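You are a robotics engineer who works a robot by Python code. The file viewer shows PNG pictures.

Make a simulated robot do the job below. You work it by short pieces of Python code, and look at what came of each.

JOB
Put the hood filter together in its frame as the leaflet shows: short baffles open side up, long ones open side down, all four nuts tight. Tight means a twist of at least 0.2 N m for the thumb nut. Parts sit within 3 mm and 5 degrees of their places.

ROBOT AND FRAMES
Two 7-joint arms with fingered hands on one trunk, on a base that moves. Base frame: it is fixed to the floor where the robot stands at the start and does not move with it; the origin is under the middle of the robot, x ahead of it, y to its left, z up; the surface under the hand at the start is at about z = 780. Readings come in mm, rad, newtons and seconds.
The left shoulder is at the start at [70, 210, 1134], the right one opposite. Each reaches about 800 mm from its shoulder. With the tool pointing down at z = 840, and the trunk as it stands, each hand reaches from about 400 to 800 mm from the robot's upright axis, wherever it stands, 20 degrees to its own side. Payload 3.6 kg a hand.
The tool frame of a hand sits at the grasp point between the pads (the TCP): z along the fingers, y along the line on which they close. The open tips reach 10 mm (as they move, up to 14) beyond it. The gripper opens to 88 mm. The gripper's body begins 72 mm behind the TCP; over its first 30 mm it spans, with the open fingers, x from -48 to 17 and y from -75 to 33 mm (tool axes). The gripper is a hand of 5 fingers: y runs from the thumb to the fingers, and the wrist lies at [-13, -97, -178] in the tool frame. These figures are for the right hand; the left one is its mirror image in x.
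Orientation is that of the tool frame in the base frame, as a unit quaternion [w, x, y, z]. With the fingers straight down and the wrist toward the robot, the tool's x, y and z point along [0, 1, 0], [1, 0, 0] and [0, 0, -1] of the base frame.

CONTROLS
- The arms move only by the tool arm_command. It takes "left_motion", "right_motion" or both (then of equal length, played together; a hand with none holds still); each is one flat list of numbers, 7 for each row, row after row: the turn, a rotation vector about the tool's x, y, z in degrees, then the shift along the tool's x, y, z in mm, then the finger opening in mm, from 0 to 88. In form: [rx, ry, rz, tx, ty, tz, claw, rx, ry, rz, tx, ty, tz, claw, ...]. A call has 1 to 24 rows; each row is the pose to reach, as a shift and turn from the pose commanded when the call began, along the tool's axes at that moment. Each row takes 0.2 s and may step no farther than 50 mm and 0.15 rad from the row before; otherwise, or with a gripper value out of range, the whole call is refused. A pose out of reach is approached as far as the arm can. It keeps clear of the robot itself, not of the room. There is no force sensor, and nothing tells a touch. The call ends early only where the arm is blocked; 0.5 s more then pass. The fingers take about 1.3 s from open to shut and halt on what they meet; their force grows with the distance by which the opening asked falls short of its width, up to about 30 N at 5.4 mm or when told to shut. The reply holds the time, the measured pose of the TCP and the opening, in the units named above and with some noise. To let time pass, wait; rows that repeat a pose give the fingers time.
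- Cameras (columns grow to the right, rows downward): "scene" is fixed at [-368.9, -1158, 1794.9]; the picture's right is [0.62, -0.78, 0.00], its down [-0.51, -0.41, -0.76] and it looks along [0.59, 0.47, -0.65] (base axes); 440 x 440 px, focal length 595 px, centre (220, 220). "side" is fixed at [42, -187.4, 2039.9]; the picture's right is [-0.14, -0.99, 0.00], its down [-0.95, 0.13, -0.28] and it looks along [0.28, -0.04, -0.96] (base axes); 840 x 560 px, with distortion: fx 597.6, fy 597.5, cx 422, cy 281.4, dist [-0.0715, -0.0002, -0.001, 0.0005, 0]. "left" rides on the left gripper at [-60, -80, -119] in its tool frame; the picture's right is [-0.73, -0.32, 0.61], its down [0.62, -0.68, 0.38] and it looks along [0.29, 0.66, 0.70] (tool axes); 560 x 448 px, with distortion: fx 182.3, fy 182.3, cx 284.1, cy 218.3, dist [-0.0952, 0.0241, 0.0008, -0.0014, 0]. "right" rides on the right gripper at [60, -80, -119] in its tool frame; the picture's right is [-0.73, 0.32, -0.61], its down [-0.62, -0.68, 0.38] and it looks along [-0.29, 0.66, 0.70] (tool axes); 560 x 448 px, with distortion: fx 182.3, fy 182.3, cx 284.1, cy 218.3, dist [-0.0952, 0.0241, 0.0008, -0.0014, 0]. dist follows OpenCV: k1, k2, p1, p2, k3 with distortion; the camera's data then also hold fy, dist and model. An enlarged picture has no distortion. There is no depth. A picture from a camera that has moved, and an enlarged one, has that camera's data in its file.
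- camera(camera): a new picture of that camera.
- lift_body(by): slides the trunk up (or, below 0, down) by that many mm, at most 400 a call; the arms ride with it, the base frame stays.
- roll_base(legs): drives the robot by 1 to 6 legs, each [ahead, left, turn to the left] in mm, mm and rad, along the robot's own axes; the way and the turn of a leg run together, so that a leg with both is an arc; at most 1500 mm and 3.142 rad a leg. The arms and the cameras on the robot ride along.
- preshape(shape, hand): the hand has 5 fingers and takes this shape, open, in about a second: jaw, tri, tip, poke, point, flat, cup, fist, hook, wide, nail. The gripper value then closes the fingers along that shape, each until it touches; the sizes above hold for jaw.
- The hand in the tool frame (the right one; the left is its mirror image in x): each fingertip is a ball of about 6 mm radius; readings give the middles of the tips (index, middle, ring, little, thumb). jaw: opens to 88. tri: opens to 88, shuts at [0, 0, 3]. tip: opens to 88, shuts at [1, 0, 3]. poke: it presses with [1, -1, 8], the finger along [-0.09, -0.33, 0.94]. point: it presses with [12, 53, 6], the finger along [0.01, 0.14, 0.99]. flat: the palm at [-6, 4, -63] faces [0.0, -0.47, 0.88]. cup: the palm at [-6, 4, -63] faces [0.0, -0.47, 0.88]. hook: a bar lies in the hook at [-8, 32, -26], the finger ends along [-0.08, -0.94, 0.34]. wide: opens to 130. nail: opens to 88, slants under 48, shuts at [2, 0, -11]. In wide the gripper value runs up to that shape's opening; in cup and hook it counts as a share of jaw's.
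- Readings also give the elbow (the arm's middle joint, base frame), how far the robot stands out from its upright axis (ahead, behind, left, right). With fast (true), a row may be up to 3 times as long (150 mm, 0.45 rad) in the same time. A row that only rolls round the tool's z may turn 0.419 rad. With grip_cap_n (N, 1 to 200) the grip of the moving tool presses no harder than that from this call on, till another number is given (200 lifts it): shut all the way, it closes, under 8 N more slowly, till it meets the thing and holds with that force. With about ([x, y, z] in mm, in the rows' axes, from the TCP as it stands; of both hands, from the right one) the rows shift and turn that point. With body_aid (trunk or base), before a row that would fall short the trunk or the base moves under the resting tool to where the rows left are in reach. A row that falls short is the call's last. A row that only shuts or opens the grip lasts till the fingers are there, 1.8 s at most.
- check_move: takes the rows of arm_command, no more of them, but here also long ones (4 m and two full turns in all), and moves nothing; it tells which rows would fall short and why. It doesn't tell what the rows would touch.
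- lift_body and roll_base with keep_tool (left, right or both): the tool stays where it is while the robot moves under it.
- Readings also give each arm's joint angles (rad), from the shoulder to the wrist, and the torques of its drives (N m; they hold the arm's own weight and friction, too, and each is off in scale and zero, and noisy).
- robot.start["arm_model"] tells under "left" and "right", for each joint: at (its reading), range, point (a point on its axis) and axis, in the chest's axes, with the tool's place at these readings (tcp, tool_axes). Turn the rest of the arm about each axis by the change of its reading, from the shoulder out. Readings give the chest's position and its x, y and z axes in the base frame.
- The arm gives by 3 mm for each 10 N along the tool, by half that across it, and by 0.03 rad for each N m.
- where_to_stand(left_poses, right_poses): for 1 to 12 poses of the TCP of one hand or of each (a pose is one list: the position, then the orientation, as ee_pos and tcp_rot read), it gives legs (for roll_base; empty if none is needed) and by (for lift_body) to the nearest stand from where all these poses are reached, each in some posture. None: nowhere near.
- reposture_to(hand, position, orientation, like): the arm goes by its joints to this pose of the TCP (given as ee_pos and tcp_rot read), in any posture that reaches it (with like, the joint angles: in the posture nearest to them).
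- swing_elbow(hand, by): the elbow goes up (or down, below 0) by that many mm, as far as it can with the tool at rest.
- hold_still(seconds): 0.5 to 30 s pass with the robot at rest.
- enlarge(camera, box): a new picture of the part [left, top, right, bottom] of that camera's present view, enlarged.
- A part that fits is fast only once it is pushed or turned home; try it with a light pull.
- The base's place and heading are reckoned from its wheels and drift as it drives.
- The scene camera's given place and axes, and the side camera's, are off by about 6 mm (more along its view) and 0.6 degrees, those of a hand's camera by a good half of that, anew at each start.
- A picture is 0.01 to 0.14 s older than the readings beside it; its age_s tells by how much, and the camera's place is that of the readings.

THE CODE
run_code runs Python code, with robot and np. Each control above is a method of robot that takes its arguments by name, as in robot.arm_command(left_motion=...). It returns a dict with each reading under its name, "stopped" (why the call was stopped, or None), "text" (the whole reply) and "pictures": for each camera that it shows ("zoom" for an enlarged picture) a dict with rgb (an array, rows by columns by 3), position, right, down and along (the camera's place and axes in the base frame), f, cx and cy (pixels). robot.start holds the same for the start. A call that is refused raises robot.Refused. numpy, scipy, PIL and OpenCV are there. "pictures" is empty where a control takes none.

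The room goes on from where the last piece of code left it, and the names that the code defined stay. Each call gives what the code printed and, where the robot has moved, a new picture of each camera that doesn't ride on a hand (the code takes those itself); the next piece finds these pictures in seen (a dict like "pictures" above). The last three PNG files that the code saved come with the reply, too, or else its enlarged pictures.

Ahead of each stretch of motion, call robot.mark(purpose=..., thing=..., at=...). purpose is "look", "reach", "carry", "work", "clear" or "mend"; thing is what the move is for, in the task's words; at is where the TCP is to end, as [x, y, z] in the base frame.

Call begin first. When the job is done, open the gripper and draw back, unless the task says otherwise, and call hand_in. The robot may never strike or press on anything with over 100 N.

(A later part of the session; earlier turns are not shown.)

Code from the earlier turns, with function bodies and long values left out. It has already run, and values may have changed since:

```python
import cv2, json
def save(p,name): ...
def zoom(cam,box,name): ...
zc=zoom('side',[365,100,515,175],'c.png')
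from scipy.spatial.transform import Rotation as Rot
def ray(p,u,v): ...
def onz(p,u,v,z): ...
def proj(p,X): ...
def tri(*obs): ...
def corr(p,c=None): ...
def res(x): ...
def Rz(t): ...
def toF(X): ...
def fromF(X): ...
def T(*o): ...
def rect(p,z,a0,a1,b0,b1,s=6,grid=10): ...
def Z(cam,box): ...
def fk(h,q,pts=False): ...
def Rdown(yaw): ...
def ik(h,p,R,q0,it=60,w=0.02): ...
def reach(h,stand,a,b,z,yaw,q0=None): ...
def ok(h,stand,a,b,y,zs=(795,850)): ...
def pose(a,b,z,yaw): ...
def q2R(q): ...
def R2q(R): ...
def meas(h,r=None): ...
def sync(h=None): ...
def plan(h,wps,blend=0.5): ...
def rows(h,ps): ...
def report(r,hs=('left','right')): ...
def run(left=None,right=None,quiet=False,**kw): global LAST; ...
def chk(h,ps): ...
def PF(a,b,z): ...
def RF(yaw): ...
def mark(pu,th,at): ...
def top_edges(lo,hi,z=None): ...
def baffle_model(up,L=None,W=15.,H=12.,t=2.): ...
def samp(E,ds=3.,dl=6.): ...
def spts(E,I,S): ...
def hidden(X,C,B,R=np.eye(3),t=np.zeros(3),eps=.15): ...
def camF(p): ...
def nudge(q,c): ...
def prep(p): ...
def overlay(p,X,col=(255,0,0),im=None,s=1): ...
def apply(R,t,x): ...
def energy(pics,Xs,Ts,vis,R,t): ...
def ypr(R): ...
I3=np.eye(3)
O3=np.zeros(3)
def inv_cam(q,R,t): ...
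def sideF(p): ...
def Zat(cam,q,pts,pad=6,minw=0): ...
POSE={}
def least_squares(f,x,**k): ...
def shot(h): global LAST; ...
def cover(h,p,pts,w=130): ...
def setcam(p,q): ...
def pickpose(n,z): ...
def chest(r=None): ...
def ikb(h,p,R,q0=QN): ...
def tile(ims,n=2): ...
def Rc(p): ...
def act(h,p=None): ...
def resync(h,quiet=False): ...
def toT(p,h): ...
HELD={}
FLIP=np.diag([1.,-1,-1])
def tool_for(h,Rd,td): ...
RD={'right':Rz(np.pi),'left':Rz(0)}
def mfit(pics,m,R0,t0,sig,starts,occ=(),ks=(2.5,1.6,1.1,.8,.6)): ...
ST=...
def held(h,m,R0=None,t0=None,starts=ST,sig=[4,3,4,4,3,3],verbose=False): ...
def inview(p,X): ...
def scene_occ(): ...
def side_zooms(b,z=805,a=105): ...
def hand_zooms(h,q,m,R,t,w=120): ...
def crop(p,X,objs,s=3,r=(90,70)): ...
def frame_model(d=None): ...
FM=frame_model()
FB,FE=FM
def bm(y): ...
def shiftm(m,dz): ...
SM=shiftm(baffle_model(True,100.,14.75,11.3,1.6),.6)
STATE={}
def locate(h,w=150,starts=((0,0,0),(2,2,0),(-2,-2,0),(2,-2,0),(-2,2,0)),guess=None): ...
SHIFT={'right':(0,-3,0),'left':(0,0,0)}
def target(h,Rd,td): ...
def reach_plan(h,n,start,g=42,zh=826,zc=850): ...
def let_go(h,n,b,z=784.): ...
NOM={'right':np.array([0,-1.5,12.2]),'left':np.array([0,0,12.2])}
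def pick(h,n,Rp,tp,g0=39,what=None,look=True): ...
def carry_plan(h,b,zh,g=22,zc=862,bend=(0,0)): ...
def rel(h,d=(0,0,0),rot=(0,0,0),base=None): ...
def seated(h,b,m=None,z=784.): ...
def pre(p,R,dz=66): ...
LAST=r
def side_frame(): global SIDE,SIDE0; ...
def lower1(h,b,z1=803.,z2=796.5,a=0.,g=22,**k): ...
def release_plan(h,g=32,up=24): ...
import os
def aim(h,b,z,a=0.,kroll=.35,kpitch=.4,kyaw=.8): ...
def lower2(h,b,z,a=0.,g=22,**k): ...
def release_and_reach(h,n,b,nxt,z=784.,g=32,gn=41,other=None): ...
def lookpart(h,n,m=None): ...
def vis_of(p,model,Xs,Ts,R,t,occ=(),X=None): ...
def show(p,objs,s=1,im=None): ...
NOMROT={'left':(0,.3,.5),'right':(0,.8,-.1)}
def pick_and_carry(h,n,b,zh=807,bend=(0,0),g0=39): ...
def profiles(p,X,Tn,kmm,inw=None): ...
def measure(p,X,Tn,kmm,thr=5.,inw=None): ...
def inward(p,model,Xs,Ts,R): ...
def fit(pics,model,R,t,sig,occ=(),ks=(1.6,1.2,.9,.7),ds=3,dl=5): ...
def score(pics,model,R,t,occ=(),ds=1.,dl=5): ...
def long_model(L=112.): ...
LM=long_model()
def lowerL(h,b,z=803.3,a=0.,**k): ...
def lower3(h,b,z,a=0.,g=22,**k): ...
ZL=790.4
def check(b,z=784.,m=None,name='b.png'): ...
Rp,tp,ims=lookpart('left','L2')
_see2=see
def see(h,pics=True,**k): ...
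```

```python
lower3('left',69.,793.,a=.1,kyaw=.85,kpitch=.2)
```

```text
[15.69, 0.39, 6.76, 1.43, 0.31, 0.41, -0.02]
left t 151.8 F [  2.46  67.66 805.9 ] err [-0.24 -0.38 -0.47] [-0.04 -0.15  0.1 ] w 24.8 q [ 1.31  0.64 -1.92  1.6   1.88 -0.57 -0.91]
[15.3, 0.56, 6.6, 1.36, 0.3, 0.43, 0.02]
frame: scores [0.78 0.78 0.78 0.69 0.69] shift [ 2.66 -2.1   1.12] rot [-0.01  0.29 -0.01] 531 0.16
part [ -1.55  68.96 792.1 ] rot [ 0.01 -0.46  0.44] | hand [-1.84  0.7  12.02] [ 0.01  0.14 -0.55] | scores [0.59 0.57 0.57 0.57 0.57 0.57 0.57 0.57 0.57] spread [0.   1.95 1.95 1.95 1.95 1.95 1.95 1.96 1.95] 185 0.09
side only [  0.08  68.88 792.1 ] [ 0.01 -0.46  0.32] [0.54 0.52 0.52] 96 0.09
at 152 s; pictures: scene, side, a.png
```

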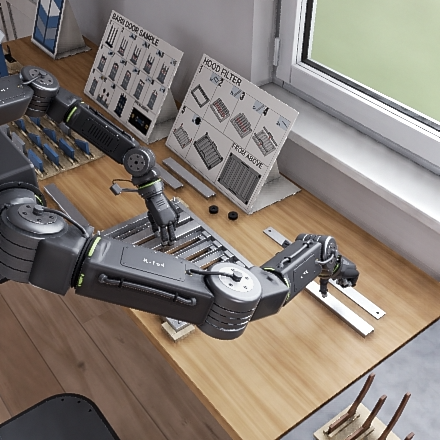

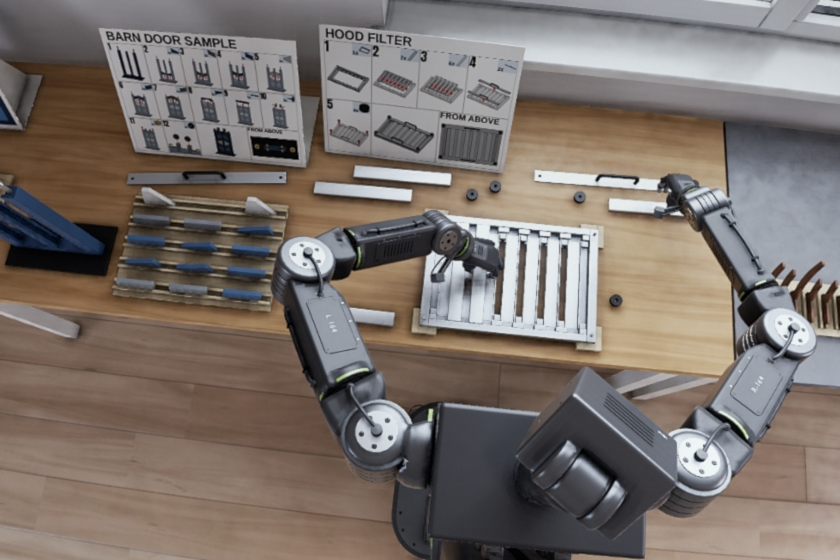

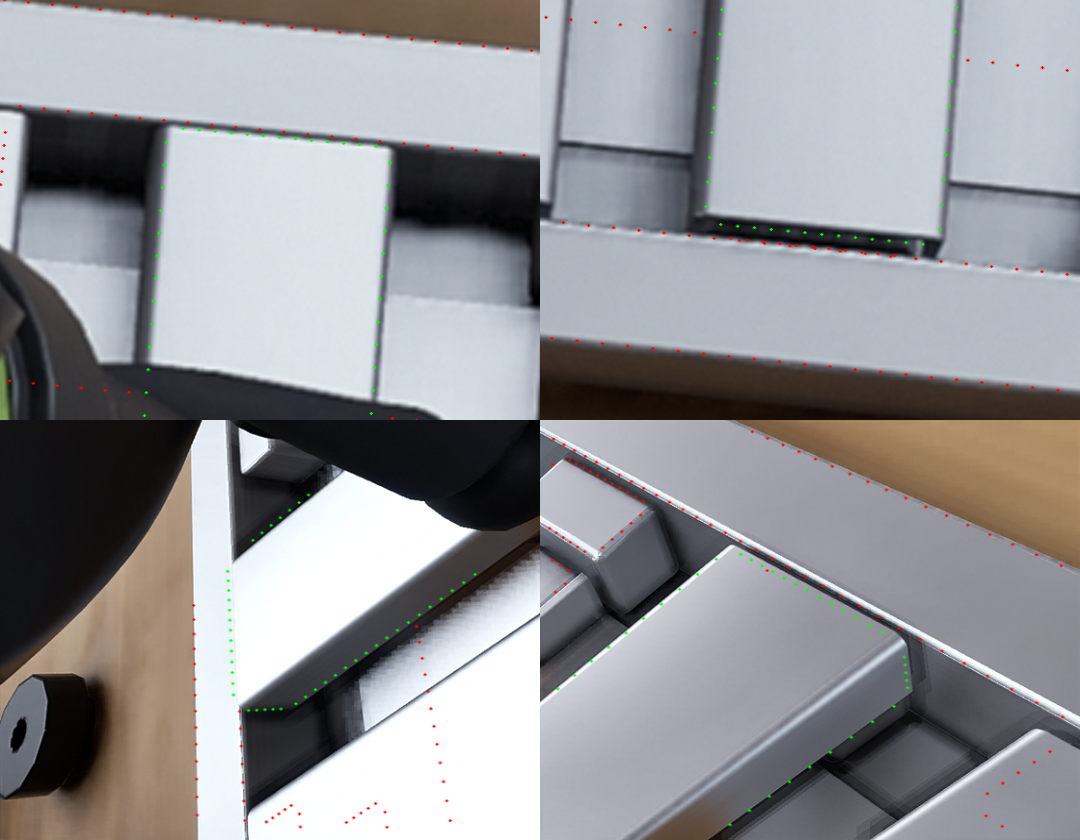

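```python
release_and_reach('left','L2',69,'L1',z=ZL,gn=40)
Rp,tp,ims=lookpart('left','L1');save(tile(ims),'a.png');check(69,ZL,LM)
```

```text
left t 157.6 F [-115.56  354.49  823.3 ] err [ 1.27 -0.84 -2.7 ] [ 0.09  0.07 -0.29] w 38.4 q [ 1.14  1.63 -1.99  2.27  0.13 -0.65  1.43]
left actual F [-116.39  355.41  825.55] off [ 0.61  0.41 -0.45] [ 0.17  0.16 -0.12]
L1 seen [-117.09  356.72  782.29] [89.1 -0.   0. ] d [-0.09  1.72  1.49] 102 0.04 scores [0.75 0.75 0.75 0.75 0.74 0.74 0.74 0.74 0.46] spread [0.   0.   0.   0.01 0.01 0.01 0.01 0.02 3.61]
lies at [  0.55  68.78 790.4 ] [-0.12 -0.    0.  ] score 0.89 0.14
at 158 s; pictures: scene, side, a.png, b.png
```

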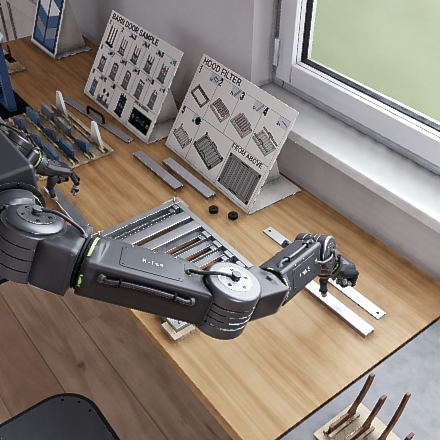

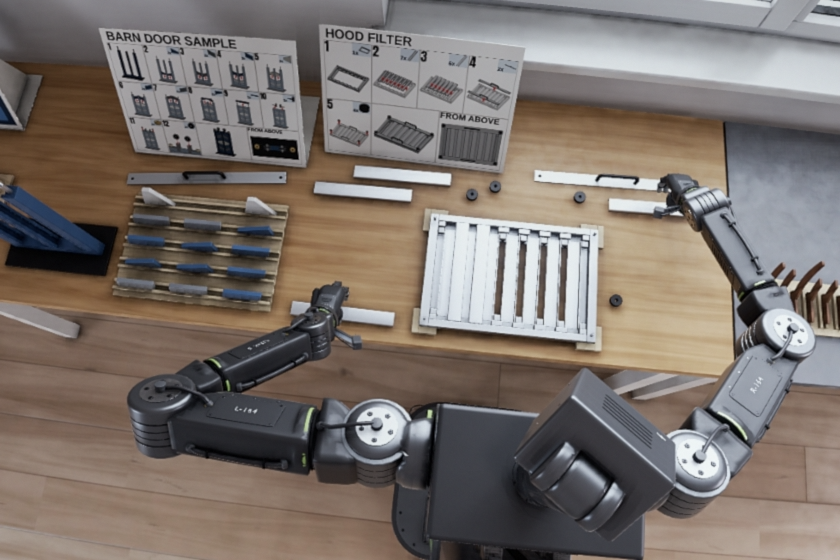

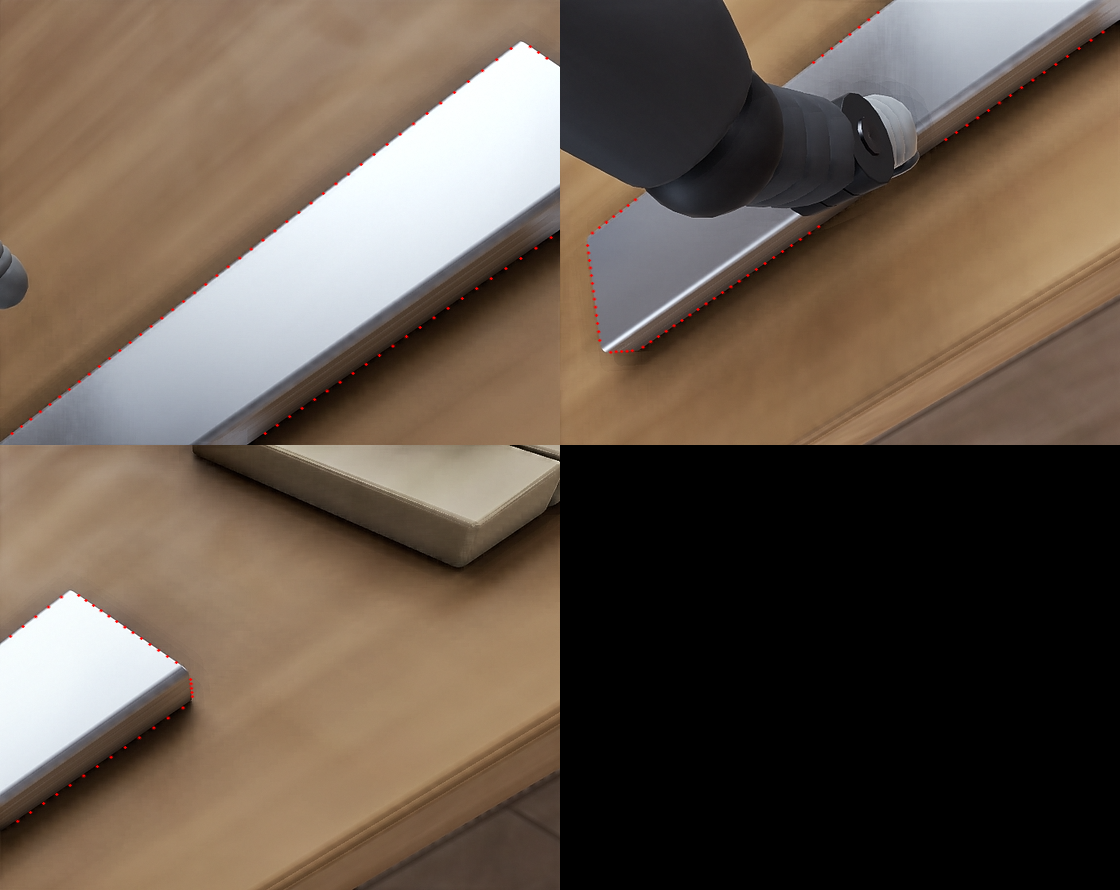

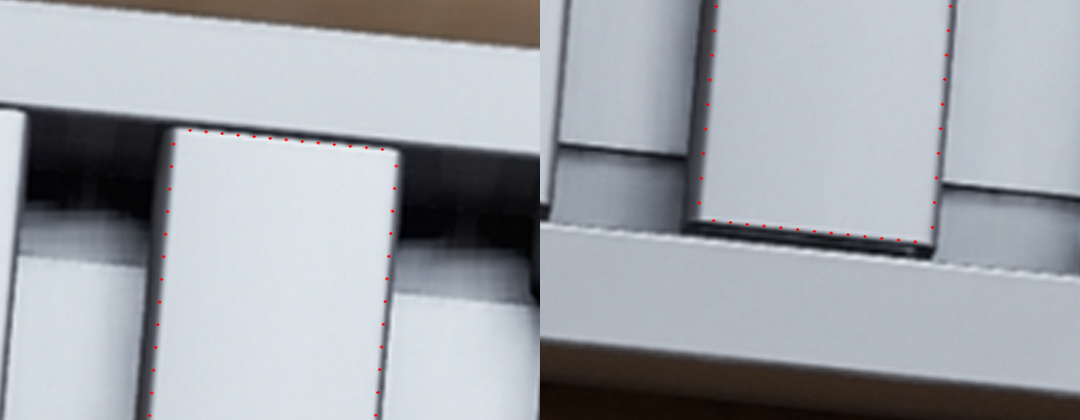

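```python
NOMROT['left']=(0,.3,.4);SHIFT['left']=(2.4,-2.2,1.3)
pick_and_carry('left','L1',23,zh=808);os.remove('c.png')
```

```text
left t 160.2 F [-118.3   354.74  792.9 ] err [-1.07 -1.79 -1.29] [-0.34 -0.12  0.  ] w 22.4 q [ 1.09  1.55 -2.03  2.19 -0.04 -0.62  1.61]
[[-8.1, 17.8, 3.5], [6.7, 19.0, 3.3], [21.3, -5.8, -51.4], [29.7, -6.4, -56.2], [1.0, -18.0, 1.4]]
in hand 0.650 [ 1.23  0.96 11.32] rot [0.02 0.17 1.65] 80 0.05
in hand 0.641 [ 1.26  0.92 11.28] rot [0.02 0.13 1.67] 80 0.04
in hand 0.637 [ 1.3   0.89 11.22] rot [0.03 0.1  1.7 ] 81 0.05
left t 164.2 F [  1.85  20.24 820.2 ] err [ 0.36 -1.13 -0.82] [-0.16 -0.05  0.3 ] w 23.8 q [ 1.38  0.52 -1.97  1.61  1.84 -0.53 -0.73]
left actual F [  3.41  20.02 820.89] off [ 2.18 -1.23 -0.13] [-0.15 -0.09  0.21]
[[-8.0, 18.1, 4.3], [6.7, 19.0, 3.3], [21.7, -4.1, -54.6], [30.9, -4.5, -58.4], [-0.1, -18.1, 2.2]]
frame: scores [0.72 0.71 0.71 0.71 0.7 ] shift [ 2.74 -4.63  0.77] rot [ 0.18  0.19 -0.14] 342 0.14
part [  1.88  23.93 807.95] rot [-0.29 -1.4  -0.71] | hand [ 1.35  0.74 12.11] [0.03 1.41 1.45] | scores [0.51 0.51 0.51 0.51 0.51 0.51 0.51 0.5 ] spread [0.   0.01 0.02 0.02 0.01 0.   0.   1.97] 165 0.08
side only [  1.97  23.85 807.95] [-0.29 -1.4  -0.47] [0.3 0.3 0.3] 62 0.03
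at 164 s; pictures: scene, side, a.png
```

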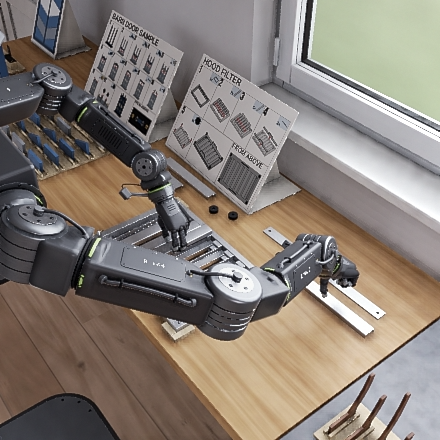

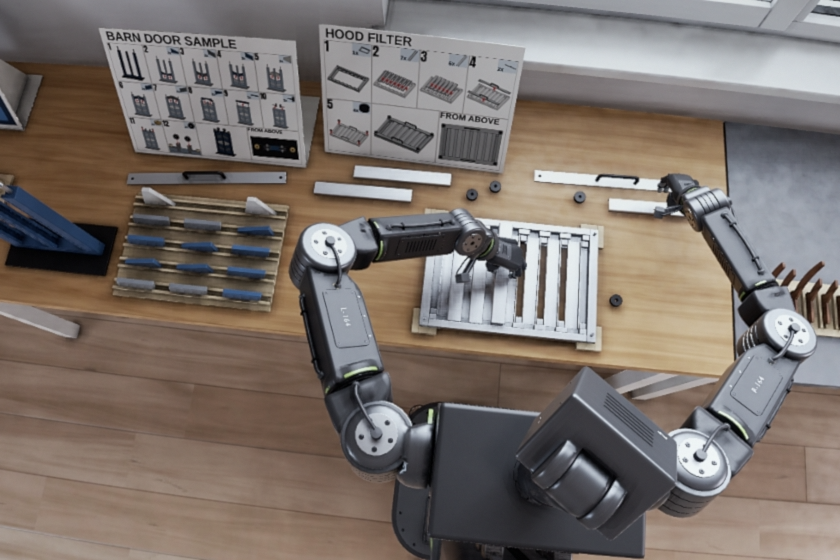

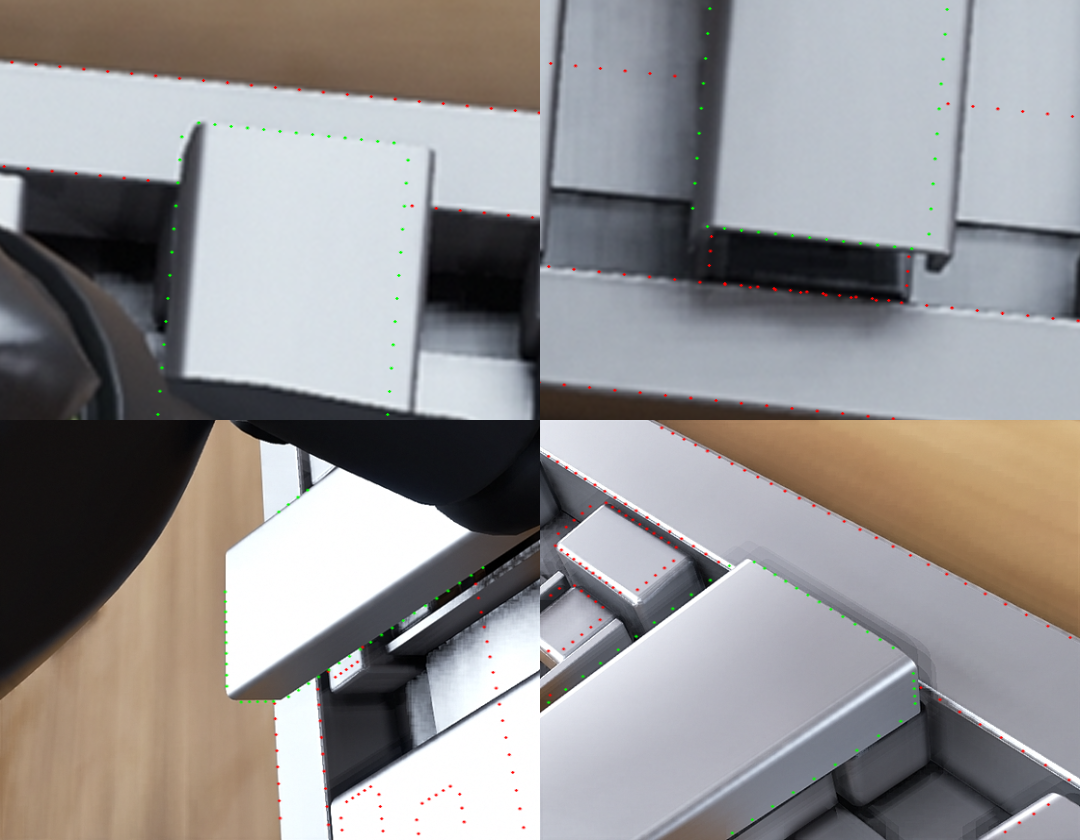

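```python
def see(h,pics=True,**k):
    R,t=_see2(h,pics=False,**k);S_=STATE[h];m=HELD[h][2];sz=side_zooms(t[1],t[2])
    o=mfit(sz,m,R,t,[3,3,.02,.02,.02,1],[(a,b,0,0,0,0) for a in (0,1.2,-1.2) for b in (0,2.2,-2.2)]+[(0,0,0,0,0,1),(0,0,0,0,0,-1)],ks=(2.,1.2,.8,.6));sc,R2,t2,inf=o[0]
    print('side only',t2,np.degrees(Rot.from_matrix(R2@RD[h].T).as_rotvec()),np.array([k[0] for k in o]),inf['n'],inf['med'])
    if sc>.5:
        d=t2-t;S_['P']=S_['P']+d;S_['q']=dict(S_['q'],position=S_['q']['position']+d);R,t=R2,t2;S_['Rb'],S_['tb']=R,t
    if pics:
        ob=[(FM,I3,O3),(m,R,t)];L=m[0][:,1,0].max();ims=[crop(z,t+[s_*(L-5),0,0],ob) for s_,z in zip((1,-1),sz)]
        for s_ in (1,-1):
            z=setcam(Zat(h,S_['q'],[t+[s_*(L-3),0,4]]),S_['q']);ims.append(cv2.resize(show(z,ob),(540,420)))
        save(tile(ims),'a.png')
    return R,t
see('left',starts=((0,0,0),(0,1,0),(0,2,0),(0,-1,0),(1,1,0)))
```

```text
frame: scores [0.71 0.7  0.7  0.7  0.7 ] shift [ 2.71 -4.6   0.76] rot [ 0.15  0.16 -0.13] 348 0.13
part [  1.88  23.91 807.96] rot [-0.27 -1.42 -0.69] | hand [ 1.31  0.73 12.1 ] [0.03 1.47 1.43] | scores [0.55 0.55 0.55 0.55 0.55 0.55 0.55 0.55 0.47] spread [0.   0.01 0.   0.   0.   0.01 0.01 0.01 0.87] 194 0.09
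side only [  1.96  21.4  807.96] [-0.27 -1.42 -0.53] [0.6  0.6  0.6  0.59 0.33 0.3  0.3  0.3  0.23 0.23 0.22] 113 0.1
at 164 s; pictures: a.png
```

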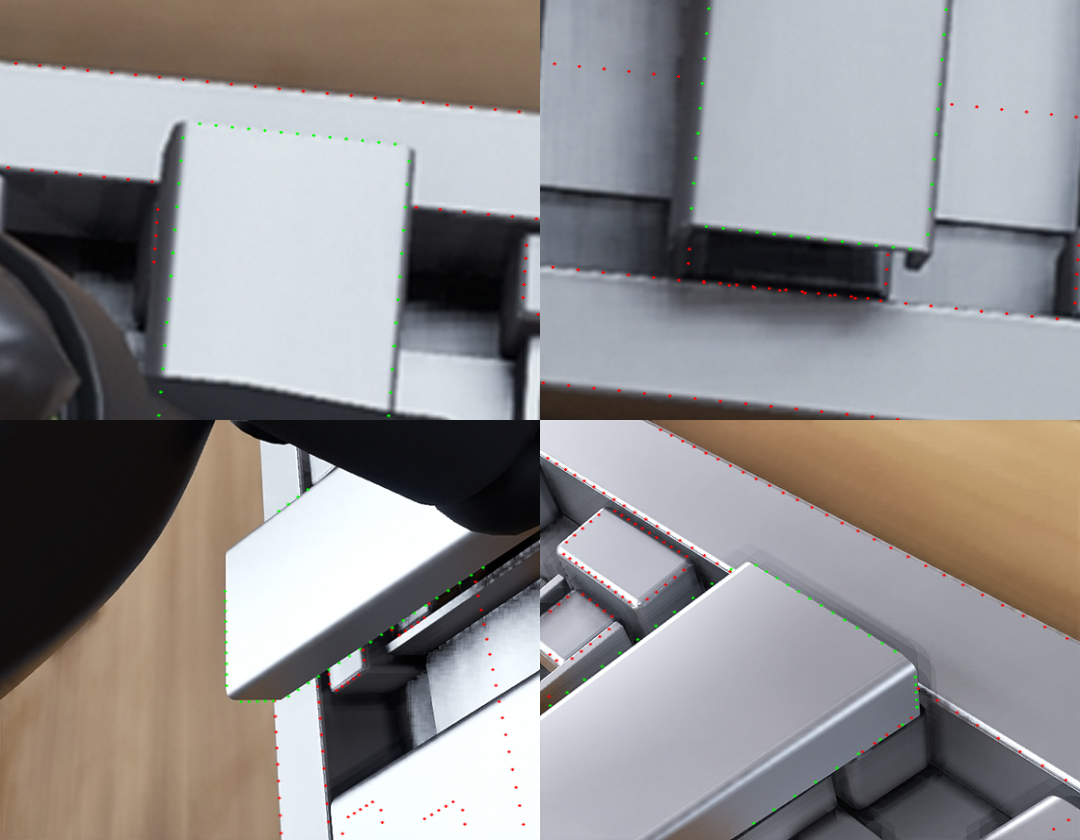

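```python
lowerL('left',23.,z=804.,kyaw=.7,kpitch=.6)
```

```text
left t 166.1 F [  1.62  21.63 817.2 ] err [-0.03  0.04  0.25] [-0.09 -0.13  0.19] w 23.3 q [ 1.37  0.53 -1.97  1.6   1.85 -0.53 -0.73]
frame: scores [0.7  0.7  0.7  0.69 0.69] shift [ 2.42 -4.43  0.96] rot [ 0.17  0.15 -0.25] 358 0.12
part [ -0.27  26.09 804.32] rot [-0.31 -0.79  0.4 ] | hand [ 1.45  0.41 12.32] [0.02 1.55 0.96] | scores [0.54 0.54 0.54 0.54 0.54 0.54 0.54 0.54] spread [0.   0.   0.01 0.   0.01 0.01 0.01 0.01] 193 0.07
side only [ -0.14  23.57 804.32] [-0.31 -0.79  0.48] [0.6  0.6  0.6  0.6  0.34 0.29 0.29 0.29 0.29 0.23 0.23] 113 0.09
at 166 s; pictures: scene, side, a.png
```

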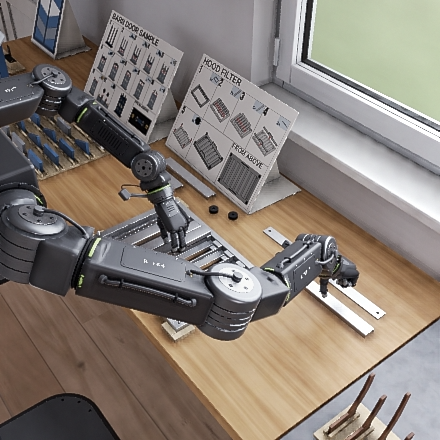

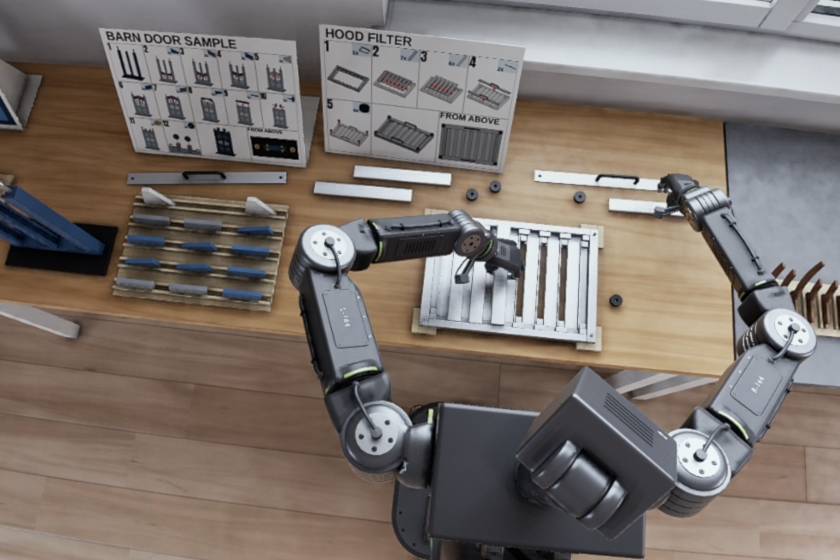

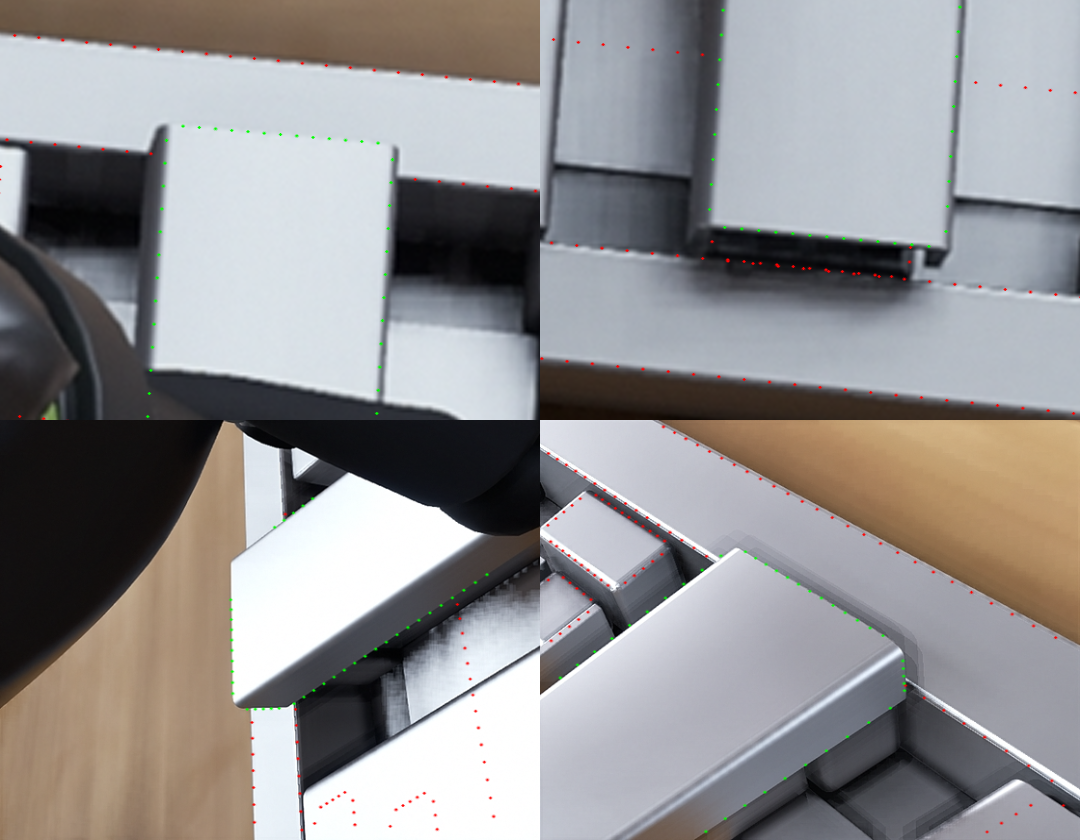

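```python
lower3('left',23.05,793.,a=0,kyaw=.65,kpitch=.6)
```

```text
[15.78, 0.43, 6.81, 1.22, 0.32, 0.43, -0.02]
left t 167.6 F [ -0.81  20.21 807.5 ] err [-2.82 -0.25  1.86] [ 0.17 -0.29 -0.09] w 24.2 q [ 1.34  0.51 -1.96  1.57  1.86 -0.54 -0.76]
[15.33, -0.2, 6.46, 0.91, 0.19, 0.45, -0.03]
frame: scores [0.74 0.73 0.73 0.73 0.73] shift [ 2.13 -1.58  2.46] rot [ 0.09  0.54 -0.13] 618 0.1
part [ -1.16  22.84 794.26] rot [ 0.1   0.18 -0.31] | hand [ 1.69  0.08 11.46] [0.01 0.72 1.14] | scores [0.65 0.65 0.65 0.65 0.65 0.65 0.65 0.65 0.65] spread [0.   0.01 0.02 0.01 0.01 0.01 0.01 0.02 0.42] 233 0.14
side only [ -0.97  22.88 794.26] [ 0.1   0.18 -0.17] [0.66 0.66 0.66 0.66 0.66 0.66 0.63 0.51 0.5  0.49 0.48] 110 0.11
at 168 s; pictures: scene, side, a.png
```

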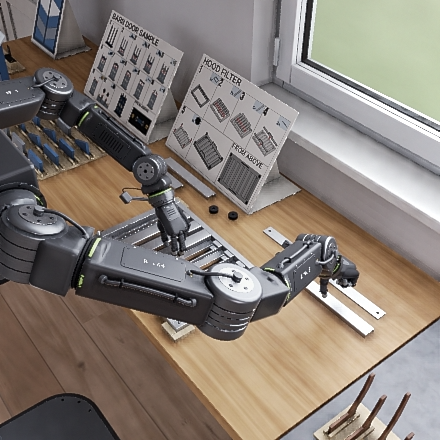

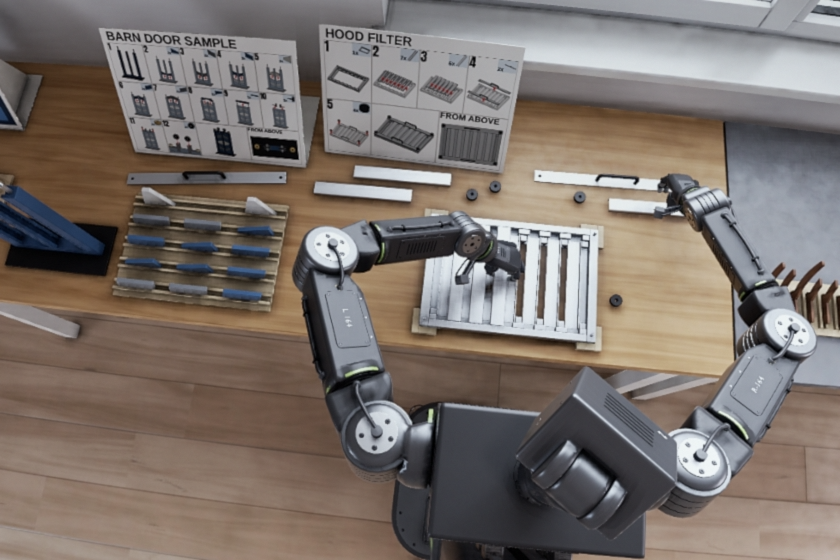

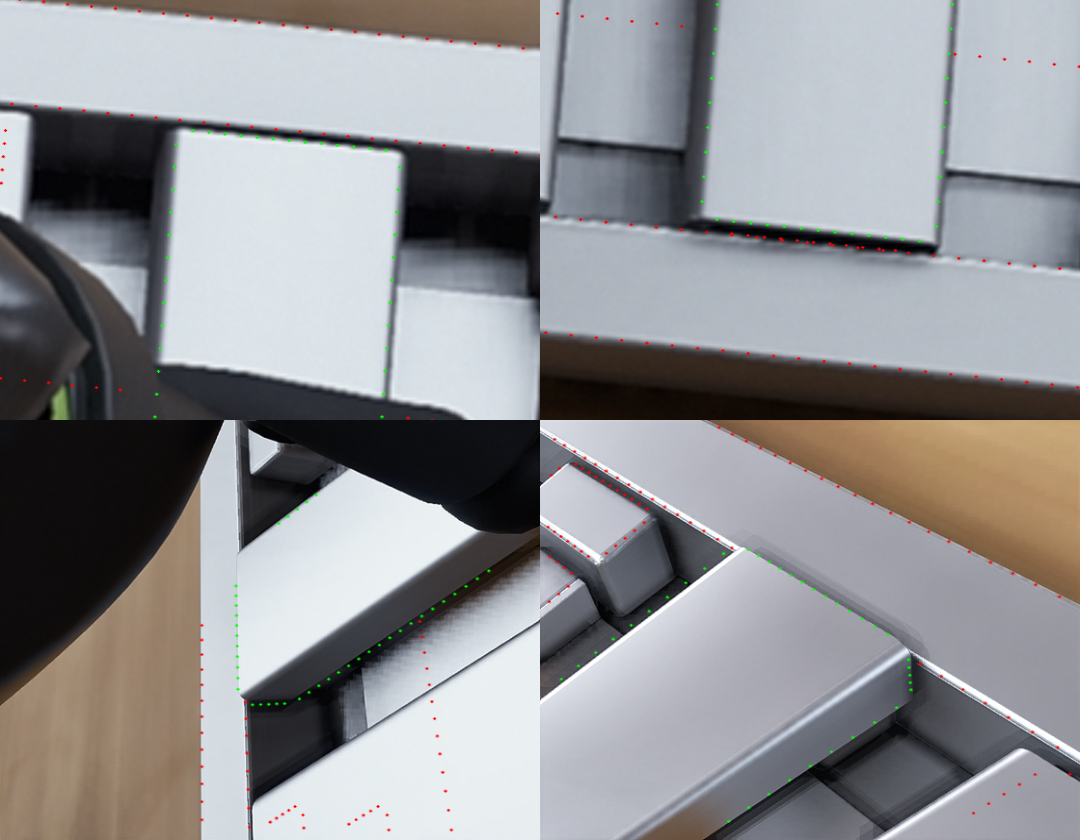

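```python
p,R=rel('left',(.7,.1,-1.4));run(left=[(p,R,22)],quiet=True)
release_and_reach('left','L1',23,'L4',z=ZL,gn=38)
Rp,tp,ims=lookpart('left','L4');check(23,ZL,LM)
R5,t5,ims5=lookpart('left','L5');save(tile(ims[:2]+ims5[:2]),'a.png')
ql=camF(shot('left'));zleaf=setcam(Zat('left',ql,[[256,200,792],[258,330,792],[290,264,850]]),ql);save(zleaf,'c.png')
```

```text
left t 174.2 F [170.76 349.64 827.1 ] err [-1.15  0.25  1.1 ] [ 0.18  0.14 -0.28] w 36.4 q [ 1.46  0.86 -2.06  1.26  1.13 -0.45  0.82]
left actual F [170.83 350.12 828.22] off [-1.11  0.44  2.22] [ 0.25  0.11 -0.08]
L4 seen [172.62 349.75 782.22] [90.15 -0.    0.  ] d [0.69 0.07 1.42] 140 0.04 scores [0.72 0.72 0.72 0.72 0.72 0.72 0.72 0.72 0.72] spread [0.   0.01 0.01 0.02 0.01 0.01 0.01 0.01 0.02]
lies at [ -0.07  23.   790.4 ] [-0.03 -0.    0.  ] score 0.89 0.15
L5 seen [222.34 263.68 781.69] [90.04 -0.    0.  ] d [ 0.92 -0.22  0.89] 65 0.03 scores [0.72 0.72 0.71 0.71 0.71 0.71 0.71 0.6  0.55] spread [0.   0.01 0.02 0.03 0.02 0.01 0.02 5.69 2.01]
at 174 s; pictures: scene, side, b.png, a.png, c.png
```

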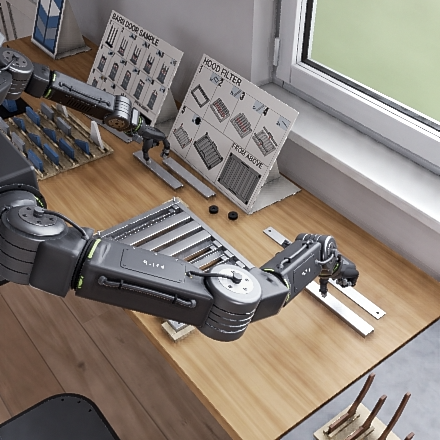

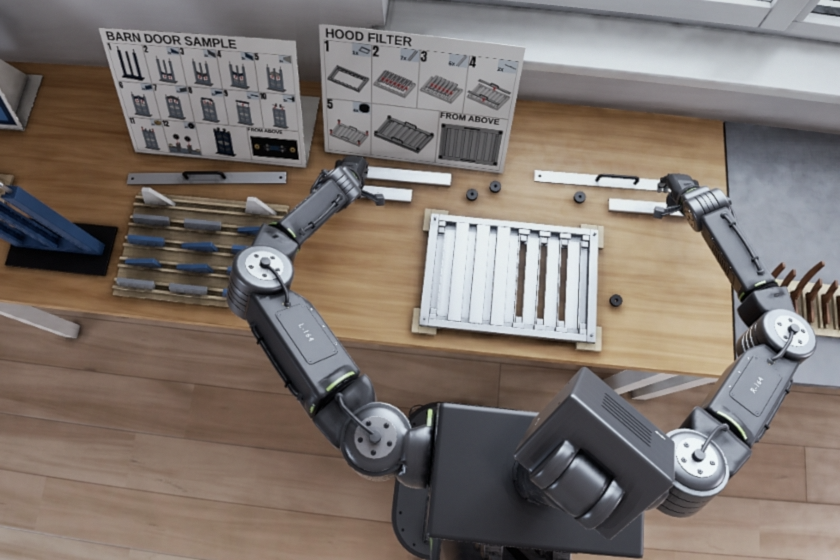

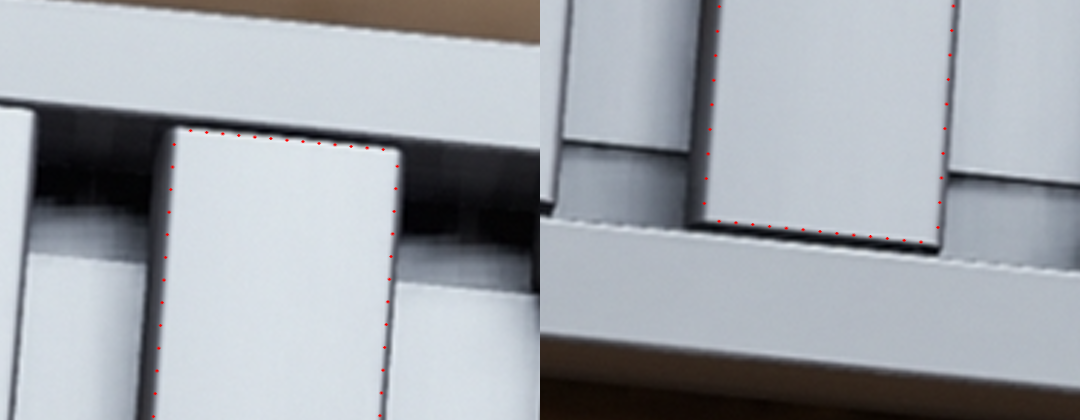

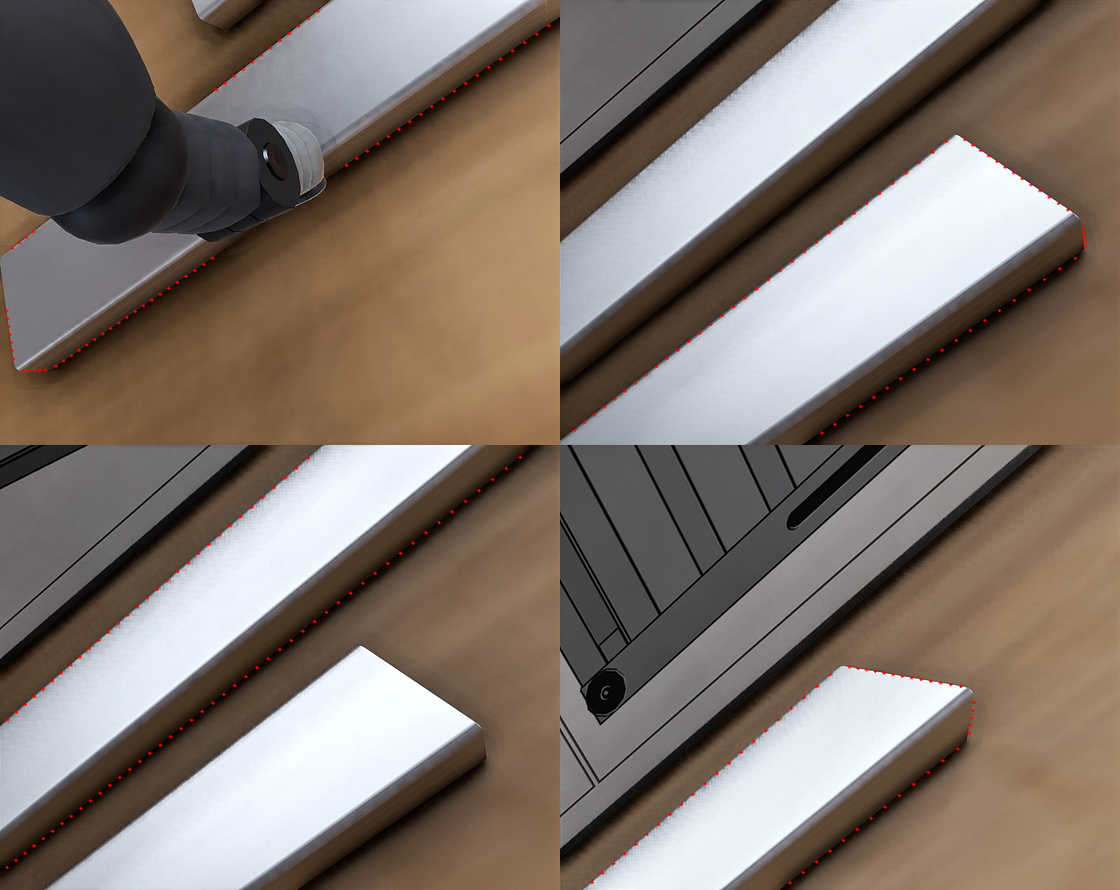

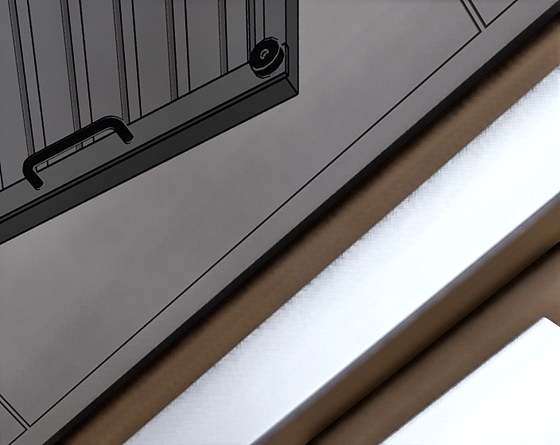

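```python
_z=dict(zleaf,position=zleaf['position']-(tp-POSE['L4'][1]*[1,1,0]-[0,0,781]))
for a_,b_ in (((296,346),(266,55)),((296,371),(299,95)),((392,424),(486,30))): print(tri((sideF(zc),*a_),(_z,*b_)))
print([onz(_z,280,256,z) for z in (781,784,787)])
def pick(h,n,Rp,tp,g0=39,what=None,look=True,tight=0):
    m=SM if n[0]=='S' else LM;Rt=RF(ypr(Rp)[0]-90);p=fromF(tp)-Rt@NOM[h];y=Rt[:,1]
    mark('reach',what or ('short baffle' if n[0]=='S' else 'long baffle'),p)
    if tight:
        ps=plan(h,[(p+[0,0,16],Rt,g0,12)])+[(p+[0,0,8]-y*tight*.2,Rt,g0),(p+[0,0,3.5]-y*tight*.6,Rt,g0),(p-y*tight,Rt,g0),(p-y*tight*.5,Rt,g0-4.5),(p,Rt,g0-9),(p,Rt,22)]
    else: ps=plan(h,[(p+[0,0,14],Rt,g0,12),(p,Rt,g0,8)],blend=.3)+[(p,Rt,22)]
    run(**{h:ps});HELD[h]=(FLIP,NOM[h].copy(),m);print(LAST[h+'_fingertips'])
    if look:
        zs,ims=held(h,m,starts=ST[:5]+[(0,0,0,0,0,1.5),(0,0,0,0,0,-1.5)],sig=[3,2,2,.3,.3,2]);save(tile(ims),'c.png')
def pick_and_carry(h,n,b,zh=807,bend=(0,0),g0=39,tight=0):
    pick(h,n,Rp,tp,g0=g0,tight=tight)
    assert 19<LAST[h+'_gripper_width']<29 and abs(HELD[h][1][2]-NOM[h][2])<2.5
    HELD[h]=(Rot.from_rotvec(np.radians(NOMROT[h])).as_matrix()@FLIP,HELD[h][1]+[0,-.5,.4],HELD[h][2])
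    ps=carry_plan(h,b,zh+max(0,SHIFT[h][2]),bend=bend)
    r=robot.check_move(**{h+'_motion':rows(h,ps)});assert 'every row' in r['text'],r['text']
    mark('carry','short baffle' if n[0]=='S' else 'long baffle',tool_for(h,RD[h],[0,b,788 if n[0]=='S' else 793])[0])
    run(**{h:ps});resync(h);print(LAST[h+'_fingertips']);return see(h)
SHIFT['left']=(2.3,-2.,1.5)
pick_and_carry('left','L4',-23,zh=808,g0=38,tight=2.6,bend=(-15,0));os.remove('c.png')
```

```text
(array([277.6 , 233.59, 818.8 ]), [0.64, 0.64])
(array([272.18, 232.93, 807.25]), [0.95, 0.95])
(array([260.78, 191.92, 790.8 ]), [0.53, 0.53])
[array([259.5 , 258.75, 781.  ]), array([256.34, 259.3 , 784.  ]), array([253.19, 259.86, 787.  ])]
left t 176.9 F [172.65 349.08 794.  ] err [ 0.45 -0.8  -0.12] [-0.29 -0.37 -0.07] w 22.5 q [ 1.36  0.81 -2.04  1.15  1.11 -0.38  0.83]
[[-8.0, 19.1, 2.6], [7.0, 19.7, 2.7], [21.0, -6.2, -52.1], [30.7, -6.9, -57.3], [-0.5, -18.4, 2.3]]
in hand 0.627 [ 0.16  1.61 11.83] rot [0.02 0.08 0.62] 70 0.06
in hand 0.621 [ 0.18  1.58 11.8 ] rot [0.01 0.06 0.63] 70 0.06
in hand 0.615 [ 0.21  1.57 11.77] rot [0.02 0.04 0.66] 70 0.06
left t 181.4 F [  2.86 -23.27 821.2 ] err [ 0.8   0.44 -0.53] [-0.18 -0.28 -0.04] w 24.7 q [ 1.4   0.4  -1.98  1.56  1.8  -0.5  -0.63]
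left actual F [  2.78 -22.2  823.02] off [0.59 1.69 1.29] [-0.14 -0.33 -0.02]
[[-7.8, 20.0, 3.5], [8.1, 19.7, 3.2], [20.7, -3.5, -54.9], [31.5, -6.0, -59.3], [-1.0, -18.2, 1.8]]
frame: scores [0.61 0.61 0.61 0.57 0.57] shift [2.86 0.45 3.64] rot [ 0.13  0.56 -0.05] 309 0.08
part [  0.53 -23.7  807.92] rot [-0.24 -0.92  0.84] | hand [ 0.7   1.06 11.53] [ 0.03  0.33 -0.41] | scores [0.61 0.61 0.61 0.61 0.61 0.61 0.6  0.6  0.6 ] spread [0.   0.01 0.04 0.03 0.05 0.05 0.06 0.5  0.51] 202 0.12
side only [  0.6  -23.61 807.92] [-0.24 -0.92  1.  ] [0.57 0.57 0.57 0.57 0.57 0.57 0.57 0.57 0.35 0.35 0.35] 109 0.11
at 181 s; pictures: scene, side, a.png
```

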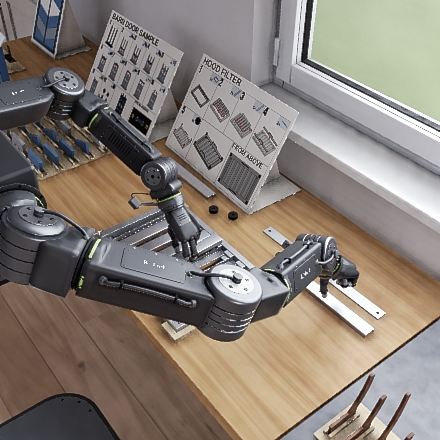

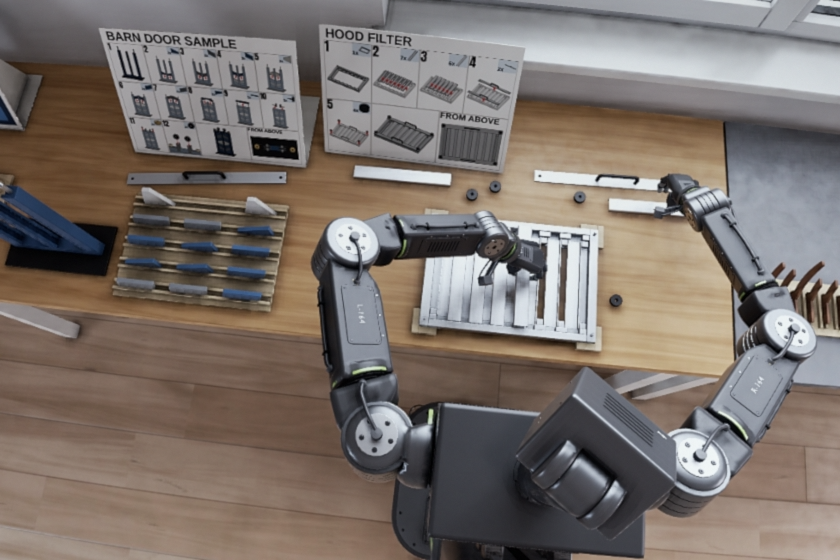

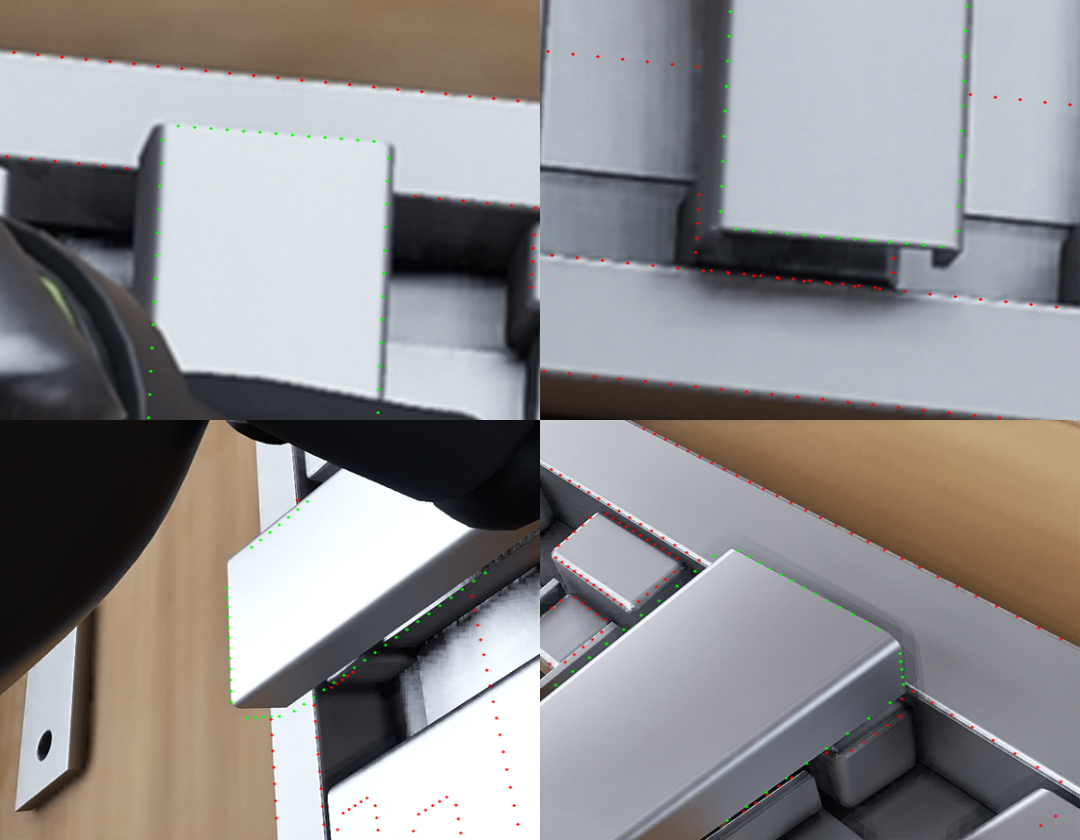

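```python
lowerL('left',-23.,z=803.7,kyaw=.6,kpitch=.6)
```

```text
left t 182.1 F [  1.07 -23.09 817.3 ] err [-1.54 -1.16 -1.52] [-0.08  0.29  0.01] w 24.3 q [ 1.38  0.4  -1.97  1.54  1.83 -0.53 -0.67]
frame: scores [0.67 0.67 0.67 0.67 0.66] shift [ 1.56 -0.94  2.15] rot [ 0.06  0.51 -0.04] 306 0.09
part [ -0.25 -23.23 804.57] rot [-0.27 -0.02  0.65] | hand [ 0.75  1.83 11.72] [ 0.02  0.29 -0.73] | scores [0.64 0.64 0.64 0.64 0.64 0.64 0.64 0.64 0.64] spread [0.   0.01 0.01 0.01 0.01 0.01 0.01 0.01 0.02] 213 0.12
side only [ -0.18 -22.82 804.57] [-0.27 -0.02  1.09] [0.6  0.6  0.6  0.6  0.6  0.6  0.58 0.48 0.35 0.35 0.35] 112 0.09
at 182 s; pictures: scene, side, a.png
```

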